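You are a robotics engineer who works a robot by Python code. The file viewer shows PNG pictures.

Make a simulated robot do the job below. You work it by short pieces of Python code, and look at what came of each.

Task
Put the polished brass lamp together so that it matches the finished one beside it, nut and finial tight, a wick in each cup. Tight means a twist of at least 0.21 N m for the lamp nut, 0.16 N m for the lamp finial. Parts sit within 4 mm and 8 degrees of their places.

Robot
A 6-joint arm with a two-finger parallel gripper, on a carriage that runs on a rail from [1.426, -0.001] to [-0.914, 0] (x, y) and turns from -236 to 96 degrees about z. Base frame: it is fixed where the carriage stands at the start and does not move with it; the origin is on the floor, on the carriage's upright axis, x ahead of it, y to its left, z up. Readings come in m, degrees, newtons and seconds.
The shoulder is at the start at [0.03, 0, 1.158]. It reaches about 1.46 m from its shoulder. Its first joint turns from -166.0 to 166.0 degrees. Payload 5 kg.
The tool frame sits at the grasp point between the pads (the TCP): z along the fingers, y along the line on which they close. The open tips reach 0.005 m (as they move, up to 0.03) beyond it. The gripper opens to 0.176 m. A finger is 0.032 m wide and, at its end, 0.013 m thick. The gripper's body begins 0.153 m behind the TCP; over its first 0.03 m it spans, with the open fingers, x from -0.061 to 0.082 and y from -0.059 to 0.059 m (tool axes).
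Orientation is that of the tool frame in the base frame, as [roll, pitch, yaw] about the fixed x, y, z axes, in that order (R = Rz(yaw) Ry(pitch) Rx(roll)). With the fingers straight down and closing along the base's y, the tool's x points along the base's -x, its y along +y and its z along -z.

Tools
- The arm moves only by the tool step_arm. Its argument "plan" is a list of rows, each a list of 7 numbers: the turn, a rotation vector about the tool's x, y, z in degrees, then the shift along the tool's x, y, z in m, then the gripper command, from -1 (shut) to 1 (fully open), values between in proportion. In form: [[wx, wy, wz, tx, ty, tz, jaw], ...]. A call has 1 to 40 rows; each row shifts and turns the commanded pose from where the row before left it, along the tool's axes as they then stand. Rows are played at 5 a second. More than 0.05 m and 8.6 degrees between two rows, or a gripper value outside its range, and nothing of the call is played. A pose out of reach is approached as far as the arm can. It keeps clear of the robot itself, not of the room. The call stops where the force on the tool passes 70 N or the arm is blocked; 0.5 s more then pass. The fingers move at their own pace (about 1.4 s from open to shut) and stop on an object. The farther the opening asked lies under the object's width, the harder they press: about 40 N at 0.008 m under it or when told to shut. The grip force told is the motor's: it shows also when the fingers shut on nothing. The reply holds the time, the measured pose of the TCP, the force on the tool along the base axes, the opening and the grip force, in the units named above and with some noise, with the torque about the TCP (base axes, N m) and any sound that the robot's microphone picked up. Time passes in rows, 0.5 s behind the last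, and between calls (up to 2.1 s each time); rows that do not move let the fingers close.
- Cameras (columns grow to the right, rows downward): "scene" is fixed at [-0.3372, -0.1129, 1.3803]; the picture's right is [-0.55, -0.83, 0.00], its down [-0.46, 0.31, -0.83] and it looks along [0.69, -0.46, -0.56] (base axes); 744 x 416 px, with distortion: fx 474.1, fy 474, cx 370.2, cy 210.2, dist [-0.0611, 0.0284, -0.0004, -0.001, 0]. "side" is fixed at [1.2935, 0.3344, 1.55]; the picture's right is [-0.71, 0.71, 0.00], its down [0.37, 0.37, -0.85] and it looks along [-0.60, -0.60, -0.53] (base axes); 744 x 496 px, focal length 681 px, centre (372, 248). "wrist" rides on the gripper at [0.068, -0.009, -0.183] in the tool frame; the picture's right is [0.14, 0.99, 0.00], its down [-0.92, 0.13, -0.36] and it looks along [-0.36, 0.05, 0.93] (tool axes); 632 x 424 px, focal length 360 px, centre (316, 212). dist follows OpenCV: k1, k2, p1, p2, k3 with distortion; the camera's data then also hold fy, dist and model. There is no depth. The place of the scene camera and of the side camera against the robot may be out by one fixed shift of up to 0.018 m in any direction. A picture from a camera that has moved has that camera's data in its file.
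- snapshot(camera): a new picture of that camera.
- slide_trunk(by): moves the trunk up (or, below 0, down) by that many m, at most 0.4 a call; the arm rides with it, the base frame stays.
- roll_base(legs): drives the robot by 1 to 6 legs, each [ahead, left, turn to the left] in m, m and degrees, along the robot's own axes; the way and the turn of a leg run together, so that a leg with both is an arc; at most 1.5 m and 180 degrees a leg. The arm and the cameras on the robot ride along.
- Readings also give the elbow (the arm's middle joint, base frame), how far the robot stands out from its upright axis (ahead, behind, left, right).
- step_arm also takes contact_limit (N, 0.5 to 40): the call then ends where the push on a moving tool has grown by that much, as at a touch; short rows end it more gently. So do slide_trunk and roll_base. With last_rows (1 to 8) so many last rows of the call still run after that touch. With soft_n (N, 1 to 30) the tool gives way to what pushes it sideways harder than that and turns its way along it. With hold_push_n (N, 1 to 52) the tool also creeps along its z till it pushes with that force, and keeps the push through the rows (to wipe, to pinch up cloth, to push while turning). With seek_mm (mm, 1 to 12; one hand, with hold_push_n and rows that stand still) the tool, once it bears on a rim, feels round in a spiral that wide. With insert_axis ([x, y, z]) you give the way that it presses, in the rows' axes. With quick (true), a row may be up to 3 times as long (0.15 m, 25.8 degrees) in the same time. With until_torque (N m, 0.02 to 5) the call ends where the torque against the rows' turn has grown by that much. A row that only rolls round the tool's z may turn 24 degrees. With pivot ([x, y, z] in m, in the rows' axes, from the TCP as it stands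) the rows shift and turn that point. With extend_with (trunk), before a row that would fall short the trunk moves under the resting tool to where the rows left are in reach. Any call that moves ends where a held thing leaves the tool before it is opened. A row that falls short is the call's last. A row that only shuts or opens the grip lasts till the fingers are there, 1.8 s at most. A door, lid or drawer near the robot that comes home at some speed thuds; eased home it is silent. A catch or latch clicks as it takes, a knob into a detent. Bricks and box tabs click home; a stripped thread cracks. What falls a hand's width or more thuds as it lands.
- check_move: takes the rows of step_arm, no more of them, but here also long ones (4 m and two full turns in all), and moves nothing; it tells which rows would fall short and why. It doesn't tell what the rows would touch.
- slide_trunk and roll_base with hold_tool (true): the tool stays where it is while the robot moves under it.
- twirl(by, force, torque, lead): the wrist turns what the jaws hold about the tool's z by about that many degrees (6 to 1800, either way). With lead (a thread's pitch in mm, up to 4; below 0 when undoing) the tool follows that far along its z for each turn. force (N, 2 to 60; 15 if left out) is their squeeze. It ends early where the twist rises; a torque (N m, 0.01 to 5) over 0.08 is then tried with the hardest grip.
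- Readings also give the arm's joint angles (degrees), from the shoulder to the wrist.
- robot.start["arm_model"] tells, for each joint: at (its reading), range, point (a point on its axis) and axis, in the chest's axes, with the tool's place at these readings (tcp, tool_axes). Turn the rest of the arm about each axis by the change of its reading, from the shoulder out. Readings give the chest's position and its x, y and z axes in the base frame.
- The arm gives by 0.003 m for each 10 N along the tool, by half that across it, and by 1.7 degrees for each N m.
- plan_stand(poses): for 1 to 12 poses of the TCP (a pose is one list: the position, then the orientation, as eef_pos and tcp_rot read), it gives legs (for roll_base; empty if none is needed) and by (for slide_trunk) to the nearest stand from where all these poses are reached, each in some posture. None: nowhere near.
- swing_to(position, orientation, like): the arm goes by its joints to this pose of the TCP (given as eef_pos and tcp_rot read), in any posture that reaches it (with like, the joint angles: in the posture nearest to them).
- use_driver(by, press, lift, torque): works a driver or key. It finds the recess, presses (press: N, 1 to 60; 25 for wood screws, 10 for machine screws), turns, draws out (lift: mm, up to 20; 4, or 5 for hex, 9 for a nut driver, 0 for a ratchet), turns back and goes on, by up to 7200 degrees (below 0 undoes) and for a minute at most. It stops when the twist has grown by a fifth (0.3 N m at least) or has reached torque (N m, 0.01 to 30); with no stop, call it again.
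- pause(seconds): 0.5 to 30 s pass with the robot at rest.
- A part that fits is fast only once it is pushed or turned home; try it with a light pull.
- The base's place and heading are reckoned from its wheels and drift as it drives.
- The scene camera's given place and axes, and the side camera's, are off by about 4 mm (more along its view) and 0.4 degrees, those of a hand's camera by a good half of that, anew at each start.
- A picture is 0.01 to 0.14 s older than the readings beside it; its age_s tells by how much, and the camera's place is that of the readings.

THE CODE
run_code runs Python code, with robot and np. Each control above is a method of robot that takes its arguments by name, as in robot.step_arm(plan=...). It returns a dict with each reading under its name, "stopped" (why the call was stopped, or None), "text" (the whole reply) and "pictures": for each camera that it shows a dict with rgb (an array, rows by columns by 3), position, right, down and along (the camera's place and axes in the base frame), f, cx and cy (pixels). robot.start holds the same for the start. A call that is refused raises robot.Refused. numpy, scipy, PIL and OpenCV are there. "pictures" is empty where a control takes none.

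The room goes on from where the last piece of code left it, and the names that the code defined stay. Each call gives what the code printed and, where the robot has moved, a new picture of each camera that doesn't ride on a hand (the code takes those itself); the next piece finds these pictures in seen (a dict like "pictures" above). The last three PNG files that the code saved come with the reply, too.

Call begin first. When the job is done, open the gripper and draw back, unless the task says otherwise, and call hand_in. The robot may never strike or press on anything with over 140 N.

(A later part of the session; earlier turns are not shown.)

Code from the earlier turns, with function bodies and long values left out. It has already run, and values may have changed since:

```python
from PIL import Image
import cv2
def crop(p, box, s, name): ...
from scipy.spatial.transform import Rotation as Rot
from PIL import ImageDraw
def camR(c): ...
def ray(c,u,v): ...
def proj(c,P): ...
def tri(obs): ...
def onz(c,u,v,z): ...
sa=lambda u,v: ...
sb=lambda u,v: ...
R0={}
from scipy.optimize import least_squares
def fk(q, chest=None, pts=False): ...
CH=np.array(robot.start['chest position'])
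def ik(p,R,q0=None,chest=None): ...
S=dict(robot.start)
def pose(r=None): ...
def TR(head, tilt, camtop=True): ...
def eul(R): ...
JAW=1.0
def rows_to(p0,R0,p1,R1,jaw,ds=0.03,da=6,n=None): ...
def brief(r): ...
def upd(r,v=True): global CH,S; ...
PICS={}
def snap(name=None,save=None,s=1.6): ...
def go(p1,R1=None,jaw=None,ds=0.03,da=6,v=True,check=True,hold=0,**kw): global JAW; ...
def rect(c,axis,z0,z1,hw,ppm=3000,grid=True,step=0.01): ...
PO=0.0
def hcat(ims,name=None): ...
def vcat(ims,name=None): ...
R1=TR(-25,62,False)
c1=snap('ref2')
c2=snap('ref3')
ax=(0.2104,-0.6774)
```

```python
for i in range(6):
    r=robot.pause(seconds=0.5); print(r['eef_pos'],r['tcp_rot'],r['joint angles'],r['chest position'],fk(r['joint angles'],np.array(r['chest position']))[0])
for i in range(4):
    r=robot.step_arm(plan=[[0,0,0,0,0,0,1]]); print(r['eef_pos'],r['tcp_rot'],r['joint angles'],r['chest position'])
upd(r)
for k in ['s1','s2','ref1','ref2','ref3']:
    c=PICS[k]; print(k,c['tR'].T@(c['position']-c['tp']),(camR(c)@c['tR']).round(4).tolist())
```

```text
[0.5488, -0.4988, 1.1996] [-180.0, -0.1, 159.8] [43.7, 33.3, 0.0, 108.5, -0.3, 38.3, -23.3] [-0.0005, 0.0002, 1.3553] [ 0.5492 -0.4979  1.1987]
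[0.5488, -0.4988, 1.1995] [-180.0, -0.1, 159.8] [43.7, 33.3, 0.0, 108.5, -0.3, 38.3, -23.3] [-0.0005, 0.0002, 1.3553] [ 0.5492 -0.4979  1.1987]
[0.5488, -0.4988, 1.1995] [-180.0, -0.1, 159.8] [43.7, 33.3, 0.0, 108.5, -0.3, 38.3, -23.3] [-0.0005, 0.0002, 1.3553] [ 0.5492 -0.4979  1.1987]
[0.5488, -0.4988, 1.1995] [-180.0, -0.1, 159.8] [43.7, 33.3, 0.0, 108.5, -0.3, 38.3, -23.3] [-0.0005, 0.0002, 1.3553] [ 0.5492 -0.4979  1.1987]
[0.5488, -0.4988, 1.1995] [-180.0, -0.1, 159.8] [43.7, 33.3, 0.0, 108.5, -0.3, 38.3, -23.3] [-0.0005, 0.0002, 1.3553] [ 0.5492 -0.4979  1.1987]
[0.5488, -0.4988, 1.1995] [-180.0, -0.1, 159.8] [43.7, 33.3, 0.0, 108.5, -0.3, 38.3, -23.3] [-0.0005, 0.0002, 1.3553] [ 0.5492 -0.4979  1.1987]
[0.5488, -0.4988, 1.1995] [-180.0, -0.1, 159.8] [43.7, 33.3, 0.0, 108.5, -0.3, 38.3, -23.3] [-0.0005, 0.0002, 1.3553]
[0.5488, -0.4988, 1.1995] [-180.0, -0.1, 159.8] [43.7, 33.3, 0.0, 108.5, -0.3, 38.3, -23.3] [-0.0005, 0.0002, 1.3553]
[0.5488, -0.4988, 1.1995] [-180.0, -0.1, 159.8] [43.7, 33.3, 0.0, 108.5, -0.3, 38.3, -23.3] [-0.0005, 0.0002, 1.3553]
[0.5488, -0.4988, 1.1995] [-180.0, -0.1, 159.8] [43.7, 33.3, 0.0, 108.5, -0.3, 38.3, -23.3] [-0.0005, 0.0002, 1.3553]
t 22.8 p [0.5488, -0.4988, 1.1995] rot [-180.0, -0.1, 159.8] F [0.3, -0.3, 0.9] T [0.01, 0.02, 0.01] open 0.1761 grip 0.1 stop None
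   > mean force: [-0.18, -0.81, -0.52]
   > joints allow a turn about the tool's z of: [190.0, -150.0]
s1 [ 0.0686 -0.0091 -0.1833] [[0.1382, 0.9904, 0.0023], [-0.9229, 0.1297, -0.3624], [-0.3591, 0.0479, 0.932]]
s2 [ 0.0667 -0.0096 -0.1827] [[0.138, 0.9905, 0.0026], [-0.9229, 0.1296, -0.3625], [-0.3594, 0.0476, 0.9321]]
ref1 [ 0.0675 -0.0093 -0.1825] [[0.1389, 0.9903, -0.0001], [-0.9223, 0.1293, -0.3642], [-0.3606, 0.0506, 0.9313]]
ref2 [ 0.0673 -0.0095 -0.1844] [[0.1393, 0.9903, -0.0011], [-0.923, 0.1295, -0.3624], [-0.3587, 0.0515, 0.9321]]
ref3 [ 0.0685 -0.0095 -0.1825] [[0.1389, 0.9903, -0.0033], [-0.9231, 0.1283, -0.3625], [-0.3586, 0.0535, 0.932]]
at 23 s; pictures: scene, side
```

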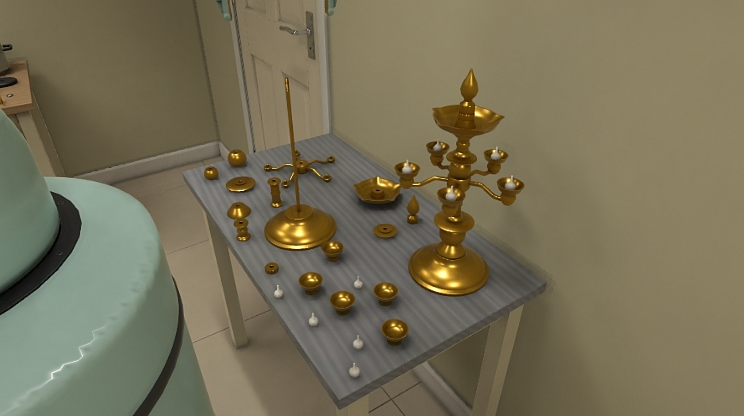

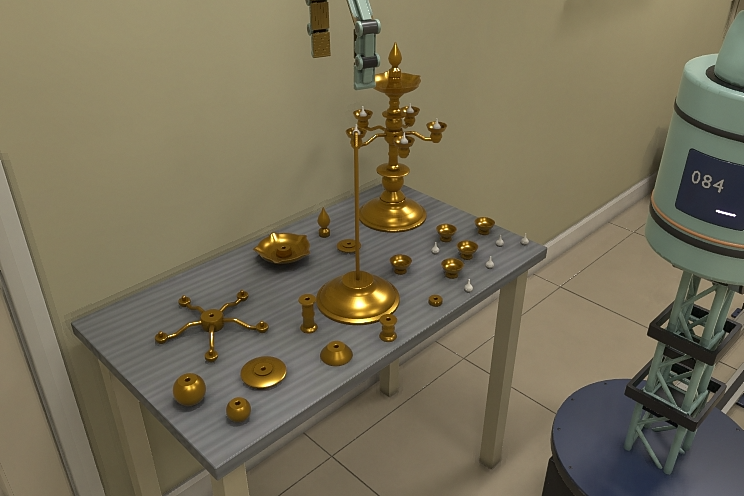

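```python
def jaw(j,v=True,n=1):
    global JAW
    JAW=j
    return upd(robot.step_arm(plan=[[0,0,0,0,0,0,j]]*n),v)
def w2j(w): return float(np.clip(w/0.176*2-1,-1,1))
ims=[]
for w in [0.12,0.08,0.06,0.04,0.02,0.0]:
    jaw(w2j(w),n=3); c=snap('w%d'%(w*1000)); c['w']=S['opening']; ims.append(Image.fromarray(c['rgb']))
    if w==0.04: 
        sd=robot.snapshot(camera='side')['pictures']['side']; crop(sd,(270,0,420,150),6,'b.png')
vcat([hcat(ims[:2]),hcat(ims[2:4]),hcat(ims[4:])],'a.png')
```

```text
t 24.2 p [0.5488, -0.4988, 1.1995] rot [-180.0, -0.1, 159.8] F [0.1, -0.8, -0.2] T [0.04, 0.02, 0.01] open 0.1198 grip 0.1 stop None
   > mean force: [-0.06, 0.09, 0.1]
   > joints allow a turn about the tool's z of: [190.0, -150.0]
t 25.6 p [0.5488, -0.4988, 1.1995] rot [-180.0, -0.1, 159.8] F [-0.3, 0.9, -0.7] T [0.02, -0.02, -0.01] open 0.08 grip 0.1 stop None
   > mean force: [0.1, -0.14, -0.04]
   > joints allow a turn about the tool's z of: [190.0, -150.0]
t 26.8 p [0.5488, -0.4988, 1.1995] rot [-180.0, -0.1, 159.8] F [-0.6, -0.1, -0.3] T [0.01, 0.04, -0.02] open 0.0599 grip 0.1 stop None
   > mean force: [-0.19, -0.01, -0.04]
   > joints allow a turn about the tool's z of: [190.0, -150.0]
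t 28.0 p [0.5488, -0.4988, 1.1995] rot [-180.0, -0.1, 159.8] F [0.4, 0.3, -0.4] T [0.01, -0.01, -0.03] open 0.0399 grip 0.0 stop None
   > mean force: [-0.01, -0.31, -0.15]
   > joints allow a turn about the tool's z of: [190.0, -150.0]
t 29.0 p [0.5488, -0.4988, 1.1995] rot [-180.0, -0.1, 159.8] F [-0.9, 0.3, -0.3] T [0.0, -0.02, -0.02] open 0.0199 grip 0.0 stop None
   > mean force: [-0.08, 0.08, -0.25]
   > joints allow a turn about the tool's z of: [190.0, -150.0]
t 30.2 p [0.5488, -0.4988, 1.1995] rot [-180.0, -0.1, 159.8] F [0.0, 0.1, -0.7] T [0.03, 0.01, 0.01] open 0.0 grip 28.3 stop None
   > mean force: [0.11, 0.0, -0.02]
   > joints allow a turn about the tool's z of: [190.0, -150.0]
at 30 s; pictures: scene, side, b.png, a.png
```

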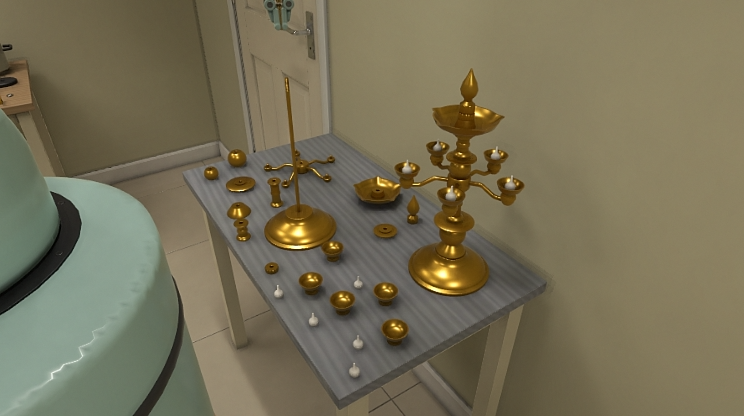

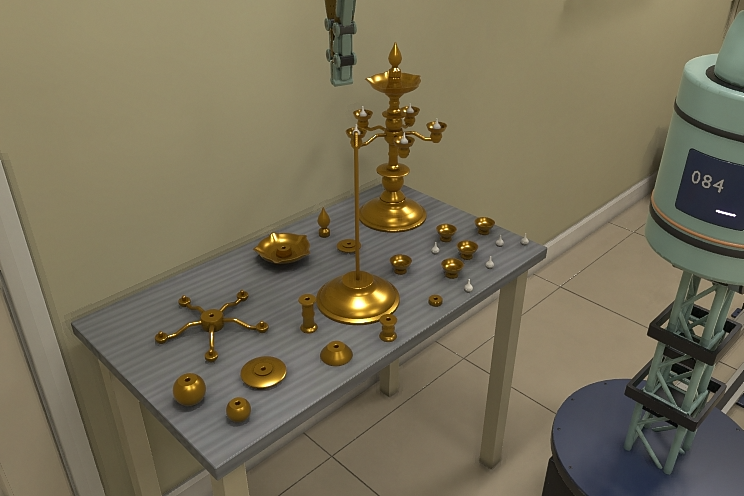

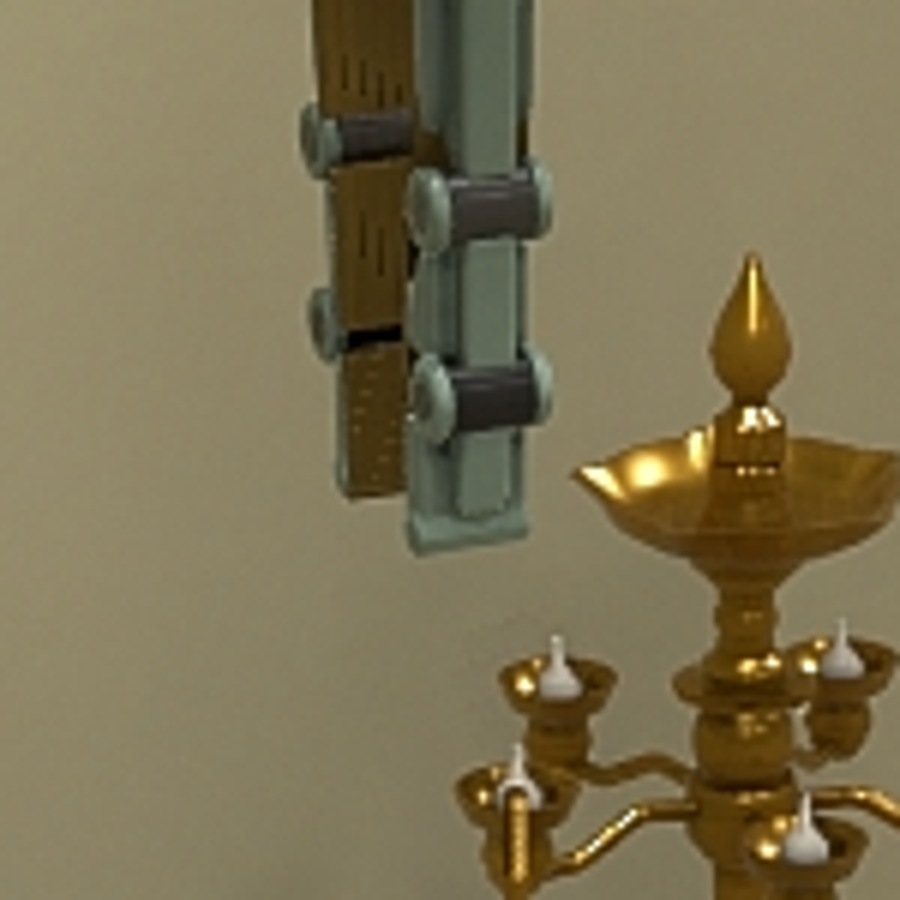

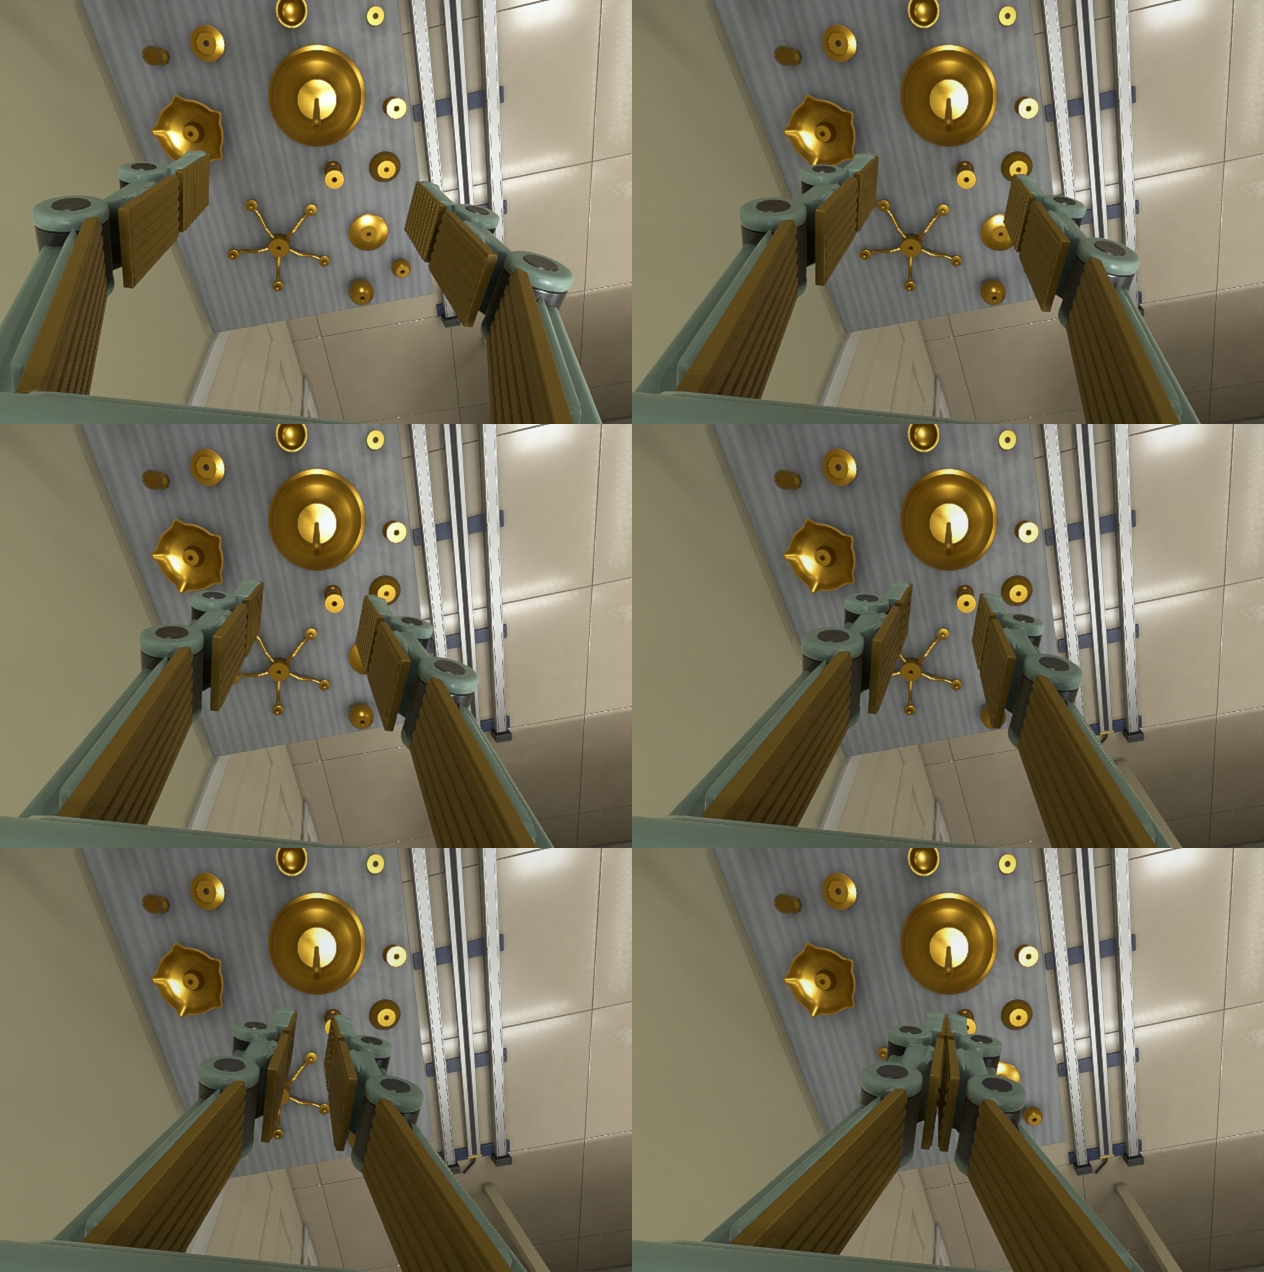

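```python
CT=np.array([0.0678,-0.0094,-0.183]); CRm=np.mean([camR(PICS[k])@PICS[k]['tR'] for k in ['s1','s2','ref1','ref2','ref3']],0)
u_,_,vt=np.linalg.svd(CRm); CRm=u_@vt
toolcam=dict(position=CT,right=CRm[0],down=CRm[1],along=CRm[2],f=360.3,cx=316,cy=212)
for w,l,r_ in [(0.176,(294/2,307/2),(949/2,394/2)),(0.12,(208,155),(416,183)),(0.08,(245,157),(380,177)),(0.06,(262,161),(367,174)),(0.04,(280,163),(349,172)),(0,(314,168),(314,168))]:
    out=[]
    for uv in (l,r_):
        o,d=ray(toolcam,*uv); out.append(o+d*(0.0155-o[0])/d[0])
    print(w,out)
jaw(1,n=3,v=False)
views=[([0.76,-0.47,1.0],TR(-20,0,False)),([0.76,-0.45,0.90],TR(-20,0,False)),([0.78,-0.45,0.90],TR(40,0,False)),([0.78,-0.47,0.90],TR(-90,0,False)),([0.76,-0.47,0.90],TR(-140,0,False)),([0.78,-0.45,0.88],TR(-70,30,False)),([0.76,-0.42,0.86],TR(-30,30,False))]
go([0.76,-0.47,1.2],TR(-20,0,False),v=False)
ims=[]
for i,(p,R) in enumerate(views):
    go(p,R,hold=5); c=snap('c%d'%i); c['q']=S['joint angles']; c['ch']=CH.copy(); ims.append(Image.fromarray(c['rgb']))
vcat([hcat(ims[:2]),hcat(ims[2:4]),hcat(ims[4:6])],'a.png'); ims[6].resize((1264,848),Image.BICUBIC).save('b.png')
```

```text
0.176 [array([ 0.0155, -0.0923,  0.0058]), array([0.0155, 0.0873, 0.0076])]
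0.12 [array([ 0.0155, -0.0642,  0.02  ]), array([0.0155, 0.0574, 0.0209])]
0.08 [array([ 0.0155, -0.0444,  0.0271]), array([0.0155, 0.0362, 0.0234])]
0.06 [array([ 0.0155, -0.0338,  0.0231]), array([0.0155, 0.0288, 0.0264])]
0.04 [array([ 0.0155, -0.0234,  0.0242]), array([0.0155, 0.0177, 0.0253])]
0 [array([ 0.0155, -0.0033,  0.0234]), array([ 0.0155, -0.0033,  0.0234])]
t 37.0 p [0.761, -0.4711, 0.9997] rot [179.8, 0.6, 160.3] F [0.2, -1.3, -0.5] T [0.0, -0.02, -0.02] open 0.1758 grip 0.1 stop None
   > mean force: [0.21, 0.05, -0.42]
   > joints allow a turn about the tool's z of: [180.0, -160.0]
   err mm [ 1.  -1.1 -0.3] deg [-0.02 -0.63  0.3 ] q [32.9, 55.0, 0.0, 89.7, 0.6, 34.8, -13.7]
t 38.9 p [0.7593, -0.4469, 0.9] rot [179.8, -0.2, 159.8] F [-1.3, 0.1, -0.8] T [0.02, -0.01, 0.0] open 0.1758 grip 0.2 stop None
   > mean force: [0.32, 0.19, -0.24]
   > joints allow a turn about the tool's z of: [180.0, -160.0]
   err mm [-0.7  3.1  0. ] deg [ 0.26  0.12 -0.2 ] q [31.7, 61.6, 0.0, 89.8, 0.6, 28.8, -11.9]
t 42.2 p [0.7813, -0.4524, 0.8999] rot [-180.0, 0.3, -139.8] F [-0.3, -0.3, 0.0] T [0.01, 0.03, -0.01] open 0.1758 grip 0.1 stop None
   > mean force: [-0.12, 0.11, -0.11]
   > joints allow a turn about the tool's z of: [240.0, -100.0]
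   err mm [ 1.3 -2.4 -0.1] deg [ 0.19 -0.23  0.2 ] q [31.1, 62.7, 0.0, 86.7, 0.3, 30.5, -71.5]
t 47.7 p [0.7788, -0.4722, 0.8993] rot [-179.8, 0.3, 89.7] F [0.7, -0.1, -0.3] T [0.0, 0.0, 0.03] open 0.1758 grip 0.1 stop None
   > mean force: [-0.33, 0.15, 0.05]
   > joints allow a turn about the tool's z of: [110.0, -230.0]
   err mm [-1.2 -2.2 -0.7] deg [-0.3  0.2 -0.3] q [32.0, 63.2, 0.0, 85.1, -0.5, 31.8, 58.5]
t 50.6 p [0.7602, -0.4694, 0.9006] rot [179.7, 0.2, 40.2] F [-0.3, 0.3, 0.8] T [0.03, 0.02, -0.02] open 0.1758 grip 0.1 stop None
   > mean force: [0.14, -0.08, -0.07]
   > joints allow a turn about the tool's z of: [60.0, -280.0]
   err mm [0.2 0.6 0.6] deg [-0.36 -0.04  0.2 ] q [32.6, 62.0, 0.0, 88.4, -0.5, 29.4, 107.8]
t 54.3 p [0.7801, -0.4486, 0.8802] rot [179.8, 29.5, 109.8] F [-0.8, 0.3, 0.4] T [0.0, 0.01, -0.03] open 0.1758 grip 0.2 stop None
   > mean force: [-0.14, 0.0, -0.13]
   > joints allow a turn about the tool's z of: [20.0, -320.0]
   err mm [0.1 1.4 0.2] deg [ 0.53  0.01 -0.1 ] q [23.0, 62.5, 0.0, 103.5, -107.9, 22.2, 152.4]
Traceback (most recent call last):
  File "code10", line 15, in <module>
    go(p,R,hold=5); c=snap('c%d'%i); c['q']=S['joint angles']; c['ch']=CH.copy(); ims.append(Image.fromarray(c['rgb']))
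    ~~^^^^^^^^^^^^
  File "code4", line 16, in go
    if 'every row is in reach' not in t: raise RuntimeError(t)
                                         ^^^^^^^^^^^^^^^^^^^^^
RuntimeError: would fall short: row 6 (row 6: joint 6 at its end (1 is at the shoulder); short by 0.007 m and 6.0 degrees; another posture of the arm reaches the last pose; with extend_with the robot looks for a place from which the rows are in reach)
at 54 s; pictures: scene, side
```

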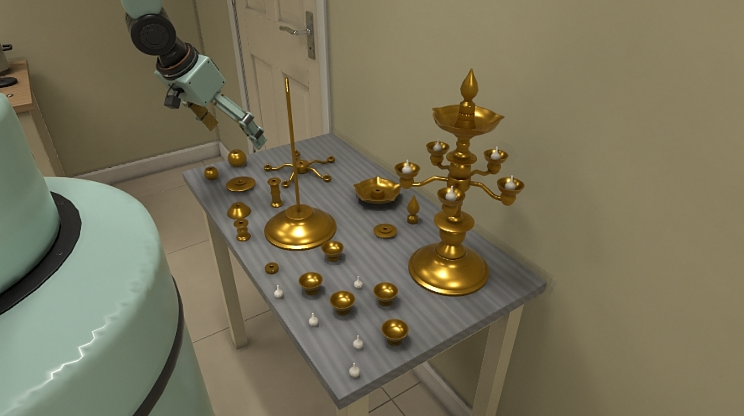

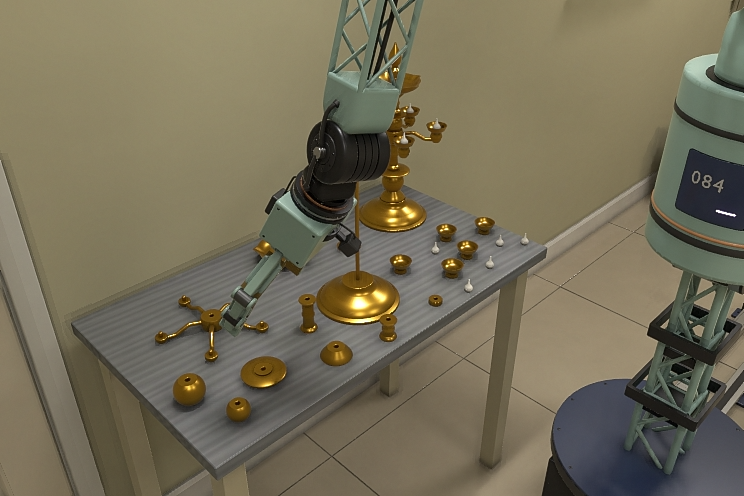

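```python
def mark(c,names=None,D=None):
    D=R0 if D is None else D
    im=Image.fromarray(c['rgb']); dr=ImageDraw.Draw(im)
    for k,p in D.items():
        if (p-c['position'])@c['along']<0.05: continue
        u,v=proj(c,p)[0]; dr.ellipse([u-1,v-1,u+1,v+1],fill=(255,0,0))
    return im
ims=[mark(PICS['c%d'%i]) for i in range(6)]
vcat([hcat(ims[:2]),hcat(ims[2:4]),hcat(ims[4:6])],'a.png')
crop(PICS['c5'],(0,0,632,424),2,'b.png')
```

```text
at 54 s; pictures: a.png, b.png
```

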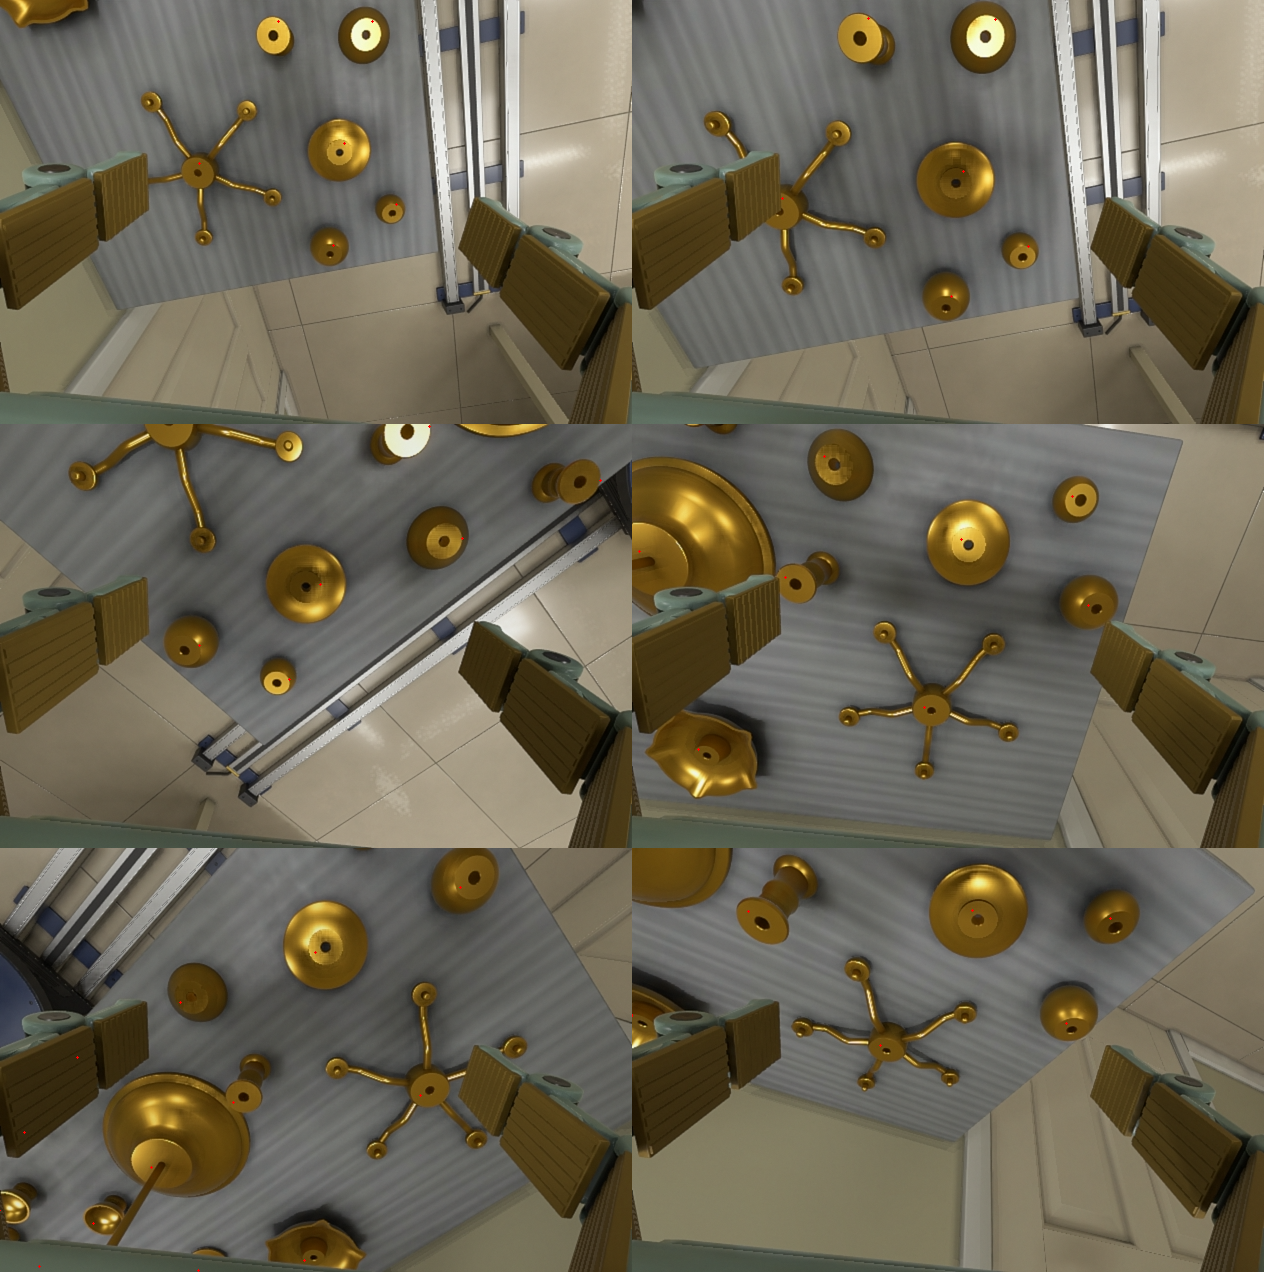

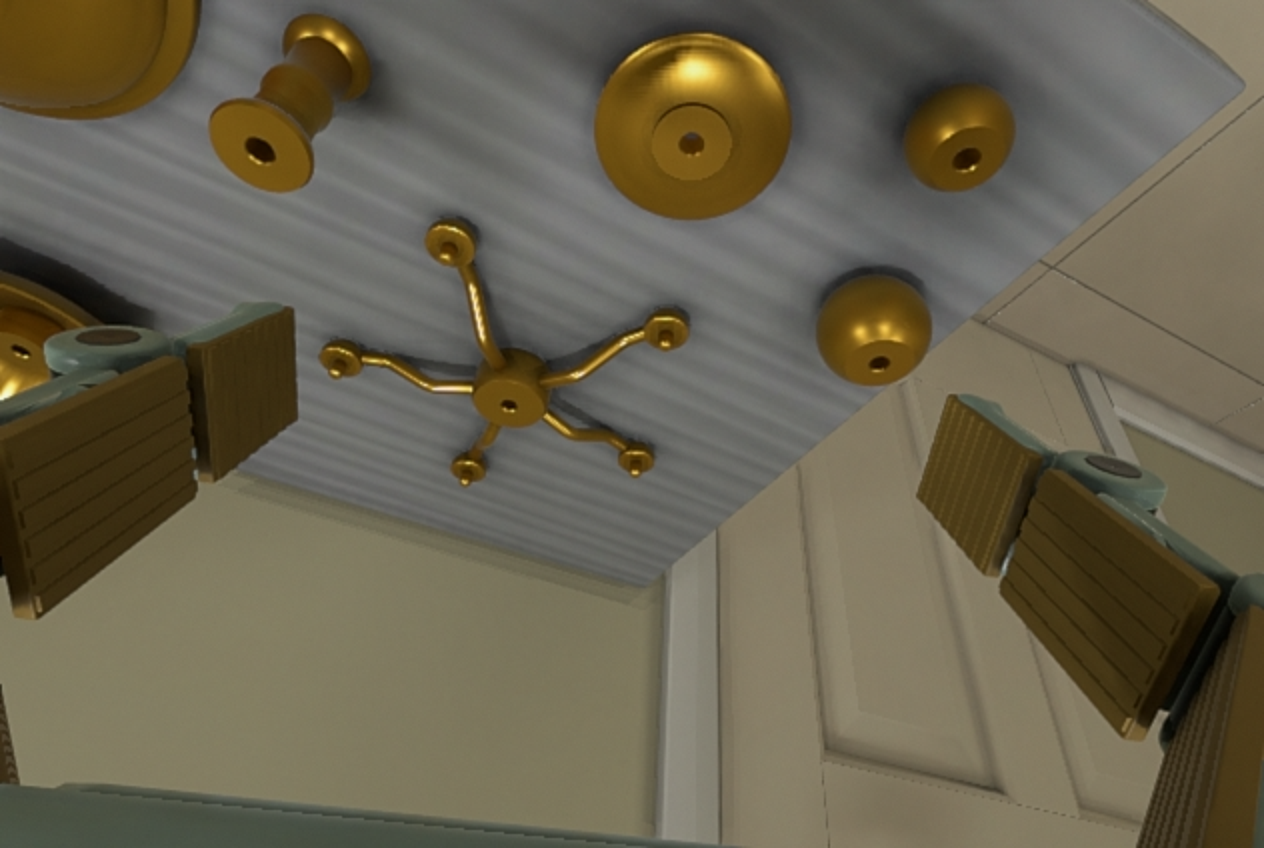

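```python
raw={'c0':dict(spoolL=(273,35),cone=(366,35),discL=(340,153),ballS=(392,213),ballL=(330,254),spider=(198,173)),
'c1':dict(spoolL=(228,38),cone=(353,36),discL=(324,183),ballS=(390,257),ballL=(314,308)),
'c2':dict(spoolL=(407,8),cone=(444,117),discL=(306,163),ballS=(277,259),ballL=(184,226),spoolS=(580,57)),
'c3':dict(spoolL=(163,160),cone=(202,40),discL=(336,121),ballS=(449,75),ballL=(465,184),spider=(299,286),dish=(75,331)),
'c4':dict(spoolL=(244,249),discL=(325,99),ballL=(474,30),spider=(430,242),dish=(313,410)),
'c5':dict(spoolL=(130,75),discL=(345,72),ballS=(483,80),ballL=(439,181),spider=(254,203)),
's1':dict(spoolL=(540/1.6,482/1.6),cone=(608/1.6,458/1.6),spoolS=(621/1.6,393/1.6),nut=(594/1.6,280/1.6),discS=(372/1.6,310/1.6),dish=(348/1.6,418/1.6)),
's2':dict(spoolL=(535/1.6,288/1.6),cone=(618/1.6,272/1.6),spoolS=(634/1.6,174/1.6),nut=(601/1.6,26/1.6),discS=(330/1.6,70/1.6),dish=(306/1.6,214/1.6),discL=(589/1.6,375/1.6),spider=(446/1.6,397/1.6),ballL=(579/1.6,478/1.6),ballS=(644/1.6,435/1.6))}
def hole(c,u,v,rad):
    g=c['rgb'][...,0].astype(float); 
    for it in range(4):
        yy,xx=np.mgrid[0:g.shape[0],0:g.shape[1]]; d=np.hypot(xx-u,yy-v)
        ring=np.median(g[(d>rad*1.4)&(d<rad*1.9)]); m=d<rad*1.4; lo=np.percentile(g[m],15)
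        w=np.clip((ring-g)/(ring-lo+1e-6)*1.6-0.3,0,1)*m
        u,v=(w*xx).sum()/w.sum(),(w*yy).sum()/w.sum()
    return u,v
OBS=[];tiles=[]
for k,d in raw.items():
    c=PICS[k];row=[]
    for n,(u,v) in d.items():
        dep=(R0[n]-c['position'])@c['along']; rad=0.0048*360/dep
        u2,v2=hole(c,u,v,rad); OBS.append((k,n,u2,v2))
        M=np.array([[1/5,0,u2-10],[0,1/5,v2-10]]); t=cv2.warpAffine(c['rgb'],M,(101,101),flags=cv2.INTER_CUBIC|cv2.WARP_INVERSE_MAP); t[50,45:56]=(255,0,0);t[45:56,50]=(255,0,0); row.append(t)
    tiles.append(hcat(row))
vcat(tiles,'a.png')
def corr(c,x,src='cam'):
    # x: mount correction (rotvec in cam axes, shift in tool axes)
    if src=='cam': Rc=camR(c); pc=np.array(c['position']); Rt=Rc.T@CRm
    else:
        Rt=c['tR']; Rc=CRm@Rt.T; pc=c['tp']+Rt@CT
    Rc2=Rot.from_rotvec(x[:3]).as_matrix()@Rc
    return dict(c,position=pc+Rt@x[3:6],right=Rc2[0],down=Rc2[1],along=Rc2[2])
names=sorted({o[1] for o in OBS})
for src in ['cam','eef']:
    def f(x):
        r=[]
        for k,n,u,v in OBS:
            i=names.index(n); r+=list(proj(corr(PICS[k],x,src),x[6+3*i:9+3*i])[0]-(u,v))
        return np.r_[r,x[3:6]/0.003*0.5]
    s=least_squares(f,np.r_[np.zeros(6),np.concatenate([R0[n] for n in names])],loss='soft_l1',f_scale=0.5)
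    print(src,'rms',np.sqrt(np.mean(s.fun**2)),np.degrees(s.x[:3]),s.x[3:6]*1000)
    res=s.fun[:-3].reshape(-1,2)
    for k in raw: print('  ',k,res[[o[0]==k for o in OBS]].mean(0),res[[o[0]==k for o in OBS]].std(0))
    for i,n in enumerate(names): print('  ',n,s.x[6+3*i:9+3*i])
```

```text
cam rms 0.544816428423475 [ 0.2648 -0.0013 -0.137 ] [0.4332 3.5704 2.4742]
   c0 [-0.2013 -0.458 ] [0.1501 0.206 ]
   c1 [ 1.228  -0.9331] [0.3243 0.3217]
   c2 [-0.6855  0.1546] [0.4294 0.1552]
   c3 [0.6252 0.6896] [0.2626 0.2854]
   c4 [-0.3749 -0.0181] [0.1572 0.1715]
   c5 [-0.2187 -0.0276] [0.1105 0.0612]
   s1 [-0.3975  0.1607] [0.0607 0.1437]
   s2 [ 0.3185 -0.0092] [0.1218 0.1321]
   ballL [ 0.9235 -0.4828  0.7604]
   ballS [ 0.8883 -0.3925  0.7469]
   cone [ 0.6746 -0.3927  0.7402]
   discL [ 0.7997 -0.4452  0.7302]
   discS [ 0.4034 -0.6487  0.7293]
   dish [ 0.5357 -0.7179  0.7449]
   nut [ 0.4235 -0.3713  0.7276]
   spider [ 0.7857 -0.6241  0.7427]
   spoolL [ 0.6588 -0.4885  0.7873]
   spoolS [ 0.5687 -0.3637  0.7599]
eef rms 0.5743039507038757 [ 0.2464  0.0296 -0.4082] [0.6016 2.5068 3.107 ]
   c0 [0.2513 0.3921] [0.2392 0.2236]
   c1 [-1.0181  0.7176] [0.2074 0.3236]
   c2 [ 0.3479 -0.4535] [0.2744 0.2654]
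   c3 [ 1.0565 -0.6423] [0.5096 0.5158]
   c4 [-0.8807  0.2352] [0.2712 0.0902]
   c5 [-0.0996  0.0015] [0.1786 0.0489]
   s1 [ 0.1464 -0.1283] [0.0472 0.0995]
   s2 [-0.1876 -0.0123] [0.0728 0.1923]
   ballL [ 0.9208 -0.4831  0.7622]
   ballS [ 0.8861 -0.3934  0.7484]
   cone [ 0.6735 -0.3927  0.741 ]
   discL [ 0.7978 -0.4453  0.7316]
   discS [ 0.4021 -0.6463  0.7318]
   dish [ 0.5337 -0.7161  0.746 ]
   nut [ 0.4231 -0.3706  0.7321]
   spider [ 0.7832 -0.624   0.7433]
   spoolL [ 0.6573 -0.4882  0.7877]
   spoolS [ 0.5684 -0.3637  0.7606]
at 54 s; pictures: a.png
```

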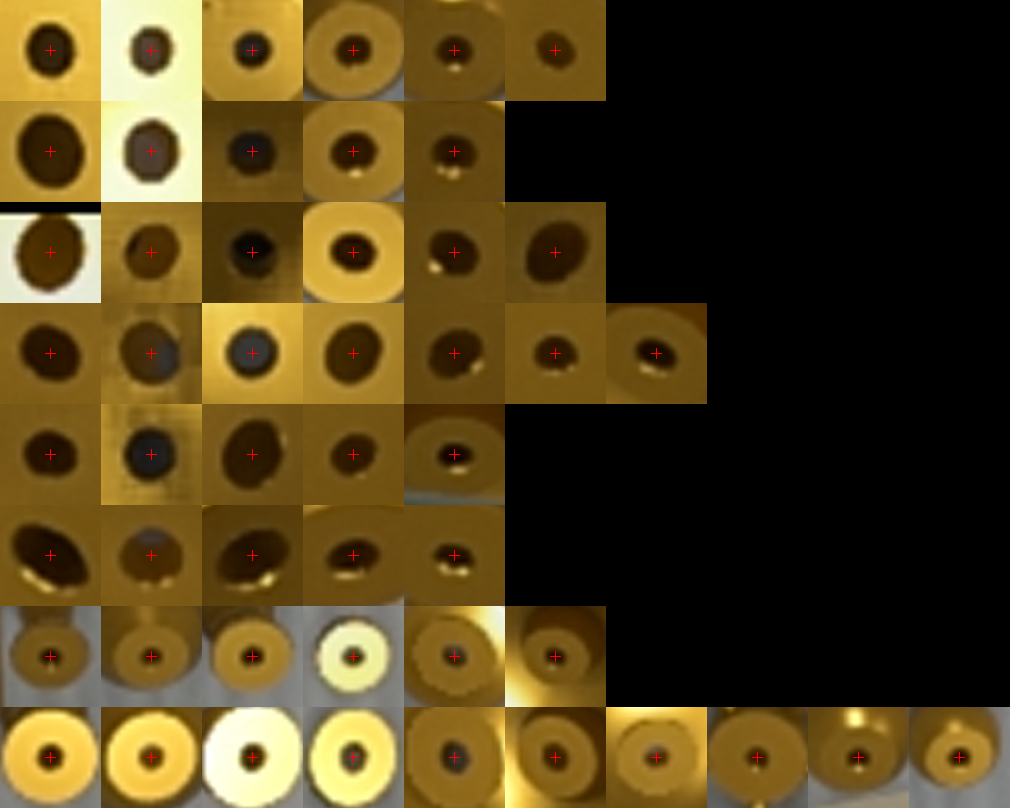

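```python
def fused(c):
    Rc=camR(c); Rt1=Rc.T@CRm; u_,_,vt=np.linalg.svd(Rt1); Rt1=u_@vt
    Rm=Rot.from_matrix([Rt1,c['tR']]).mean().as_matrix()
    p1=np.array(c['position'])-Rm@CT
    return (p1+c['tp'])/2,Rm
def cc(c,x=None):
    x=MX if x is None else x
    p,R=fused(c); Rc=Rot.from_rotvec(x[:3]).as_matrix()@CRm@R.T
    return dict(rgb=c['rgb'],position=p+R@(CT+x[3:6]),right=Rc[0],down=Rc[1],along=Rc[2],f=360.3,cx=316,cy=212,fp=p,fR=R)
def bundle():
    global MX,L
    names=sorted({o[1] for o in OBS})
    def f(x):
        r=[]; cs={k:cc(PICS[k],x) for k in {o[0] for o in OBS}}
        for k,n,u,v in OBS:
            i=names.index(n); r+=list(proj(cs[k],x[6+3*i:9+3*i])[0]-(u,v))
        return np.r_[r,x[3:6]/0.003*0.5]
    s=least_squares(f,np.r_[np.zeros(6),np.concatenate([R0[n] for n in names])],loss='soft_l1',f_scale=0.5)
    print('rms',np.sqrt(np.mean(s.fun**2)),np.degrees(s.x[:3]),s.x[3:6]*1000)
    res=s.fun[:-3].reshape(-1,2)
    for k in sorted({o[0] for o in OBS}): print('  ',k,res[[o[0]==k for o in OBS]].mean(0).round(2),res[[o[0]==k for o in OBS]].std(0).round(2))
    MX=s.x[:6]; L={n:s.x[6+3*i:9+3*i] for i,n in enumerate(names)}
    for n in names: print('  ',n,L[n], ((L[n]-R0[n])*1000).round(1))
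bundle()
def path_q(wps,q0=None,ds=0.02,da=4):
    q=np.array(S['joint angles'] if q0 is None else q0,float); out=[]
    for (p0,Ra),(p1,Rb) in zip(wps[:-1],wps[1:]):
        p0=np.array(p0,float);p1=np.array(p1,float)
        rv=Rot.from_matrix(Ra.T@Rb).as_rotvec(); n=max(1,int(np.ceil(np.linalg.norm(p1-p0)/ds)),int(np.ceil(np.degrees(np.linalg.norm(rv))/da)))
        for i in range(1,n+1):
            q,ok=ik(p0+(p1-p0)*i/n,Ra@Rot.from_rotvec(rv*i/n).as_matrix(),q); out.append((q,ok))
        print('  wp',p1,q,all(o[1] for o in out[-n:]),'min|q6|',min(abs(o[0][5]) for o in out[-n:]))
    return out
_=path_q([pose(),([0.78,-0.45,1.0],TR(-70,0,False)),([0.78,-0.45,1.18],TR(-70,0,False)),([0.53,-0.47,1.18],TR(-70,0,False))])
```

```text
rms 0.34249956748346705 [ 0.2836  0.0166 -0.2768] [0.7488 2.974  3.3375]
   c0 [ 0.09 -0.03] [0.17 0.17]
   c1 [0.15 0.04] [0.14 0.22]
   c2 [-0.18 -0.17] [0.14 0.14]
   c3 [0.88 0.05] [0.35 0.18]
   c4 [-0.7   0.19] [0.16 0.11]
   c5 [-0.19 -0.02] [0.09 0.13]
   s1 [-0.12  0.03] [0.04 0.08]
   s2 [ 0.05 -0.02] [0.08 0.16]
   ballL [ 0.9219 -0.4828  0.7611] [10.7 -4.2  0.1]
   ballS [ 0.8872 -0.3932  0.7473] [10.1 -4.5  0.2]
   cone [ 0.6742 -0.3928  0.7405] [12.3 -6.4 -1.2]
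   discL [ 0.7986 -0.4452  0.7309] [10.5 -5.6 -1.4]
   discS [ 0.4028 -0.6474  0.7301] [11.8 -5.4 -0.1]
   dish [ 0.5348 -0.7169  0.7452] [11.7 -5.  -0.2]
   nut [ 0.4234 -0.3709  0.7294] [11.9 -6.5 -2.3]
   spider [ 0.7844 -0.624   0.7427] [10.8 -3.2 -0. ]
   spoolL [ 0.6581 -0.4883  0.7872] [11.7 -4.9 -2.9]
   spoolS [ 0.5686 -0.3637  0.7599] [11.7 -6.5 -2.5]
  wp [ 0.78 -0.45  1.  ] [31.  55.5  0.  88.3  0.  36.2 39. ] True min|q6| 15.3
  wp [ 0.78 -0.45  1.18] [31.  44.7  0.  85.9  0.  49.3 39. ] True min|q6| 37.5
  wp [ 0.53 -0.47  1.18] [ 43.2  32.5   0.  113.6   0.   33.8  26.8] True min|q6| 33.8
at 54 s; pictures: none, as the robot has not moved
```

```python
def sync(v=False):
    global CMD
    c=snap(); CMD=fused(c); return c
def dev(c=None):
    p,R=pose(); s='   eef-cmd %s %s'%(((p-CMD[0])*1000).round(1),np.degrees(Rot.from_matrix(R@CMD[1].T).as_rotvec()).round(2))
    if c is not None:
        p,R=fused(c); s+=' fused-cmd %s %s'%(((p-CMD[0])*1000).round(1),np.degrees(Rot.from_matrix(R@CMD[1].T).as_rotvec()).round(2))
    print(s,'q',S['joint angles'])
def brief(r):
    print('t',r.get('time_s'),'p',r['eef_pos'],'rot',r['tcp_rot'],'F',r['contact_force'],'T',r['wrist_torque'],'open',r['opening'],'grip',r['grip_force'],'stop',r['stopped'])
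    for l in r['text'].split('\n'):
        if not any(l.startswith(k) for k in ['time_s','eef_pos','tcp_rot','contact_force','wrist_torque','opening','grip_force','joint angles','elbow','trunk travel','robot x','stands out','chest','joints allow']): print('   >',l)
def go(p1=None,R1=None,jaw=None,ds=0.03,da=6,v=True,check=True,hold=0,d=None,n=None,**kw):
    global JAW,CMD
    if jaw is not None: JAW=jaw
    p0,Ra=CMD; p1=p0.copy() if p1 is None else np.array(p1,float); R1=Ra if R1 is None else R1
    if d is not None: p1=p1+np.array(d,float)
    rows=rows_to(p0,Ra,p1,R1,JAW,ds,da,n)+[[0,0,0,0,0,0,JAW]]*hold
    assert len(rows)<=40, len(rows)
    if check:
        t=robot.check_move(plan=rows)['text']
        if 'every row is in reach' not in t: raise RuntimeError(t)
    r=upd(robot.step_arm(plan=rows,**kw),v or False)
    if r['stopped']:
        if not v: brief(r)
        sync()
        if not any(k in kw for k in ['contact_limit','until_torque','seek_mm']): raise RuntimeError('stopped: '+str(r['stopped']))
    elif any(k in kw for k in ['hold_push_n','soft_n']): sync()
    else: CMD=(p1,R1)
    return r
def look(name,save=None,s=1.6,v=True):
    c=snap(name,save,s); c['q']=S['joint angles']; c['ch']=CH.copy(); c['cmd']=CMD
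    if v: dev(c)
    return cc(c)
sync()
go([0.78,-0.45,1.0],TR(-70,0,False),v=False); go([0.78,-0.45,1.18],v=False)
ims=[]
for i,(p,R) in enumerate([([0.53,-0.49,1.13],TR(-70,0,False)),([0.53,-0.49,1.13],TR(20,0,False)),([0.53,-0.49,1.13],TR(110,0,False)),([0.53,-0.49,1.13],TR(-10,0,False)),([0.53,-0.49,1.13],TR(-160,0,False)),([0.53,-0.49,1.13],TR(-60,0,False))]):
    go(p,R,hold=5,v=False); c=look('r%d'%i); ims.append(Image.fromarray(c['rgb']))
vcat([hcat(ims[:2]),hcat(ims[2:4]),hcat(ims[4:6])],'a.png')
```

```text
eef-cmd [0.  1.8 2.4] [-0.34 -0.23  0.  ] fused-cmd [0.1 1.  2.4] [-0.35 -0.23  0.01] q [44.3, 36.6, 0.0, 113.4, -0.3, 29.6, 26.0]
   eef-cmd [-0.8  0.3  0.5] [-0.32 -0.01 -0.1 ] fused-cmd [-0.2  0.3  0.1] [-0.27 -0.02 -0.07] q [44.4, 36.8, 0.0, 113.4, -0.2, 29.6, -64.1]
   eef-cmd [-0.4  0.6  0.3] [-0.34 -0.23 -0.1 ] fused-cmd [-0.2  0.7  0.7] [-0.36 -0.22 -0.04] q [44.3, 36.8, 0.0, 113.5, -0.3, 29.3, -154.1]
   eef-cmd [ 0.   0.2 -0.2] [-0.26  0.25  0.2 ] fused-cmd [ 0.1  0.8 -0.1] [-0.25  0.23  0.19] q [44.3, 36.9, 0.0, 113.3, -0.5, 29.8, -34.0]
   eef-cmd [ 0.1 -0.1  0. ] [-0.44  0.05 -0.1 ] fused-cmd [-0.5 -0.1 -0. ] [-0.43  0.05 -0.02] q [44.2, 36.8, 0.0, 113.4, -0.7, 29.6, 116.3]
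   eef-cmd [ 0.1  1.8 -0.1] [-0.17 -0.1  -0.  ] fused-cmd [0.2 1.6 0.1] [-0.13 -0.11 -0.02] q [44.4, 36.8, 0.0, 113.3, 0.0, 29.7, 15.7]
at 85 s; pictures: scene, side, a.png
```

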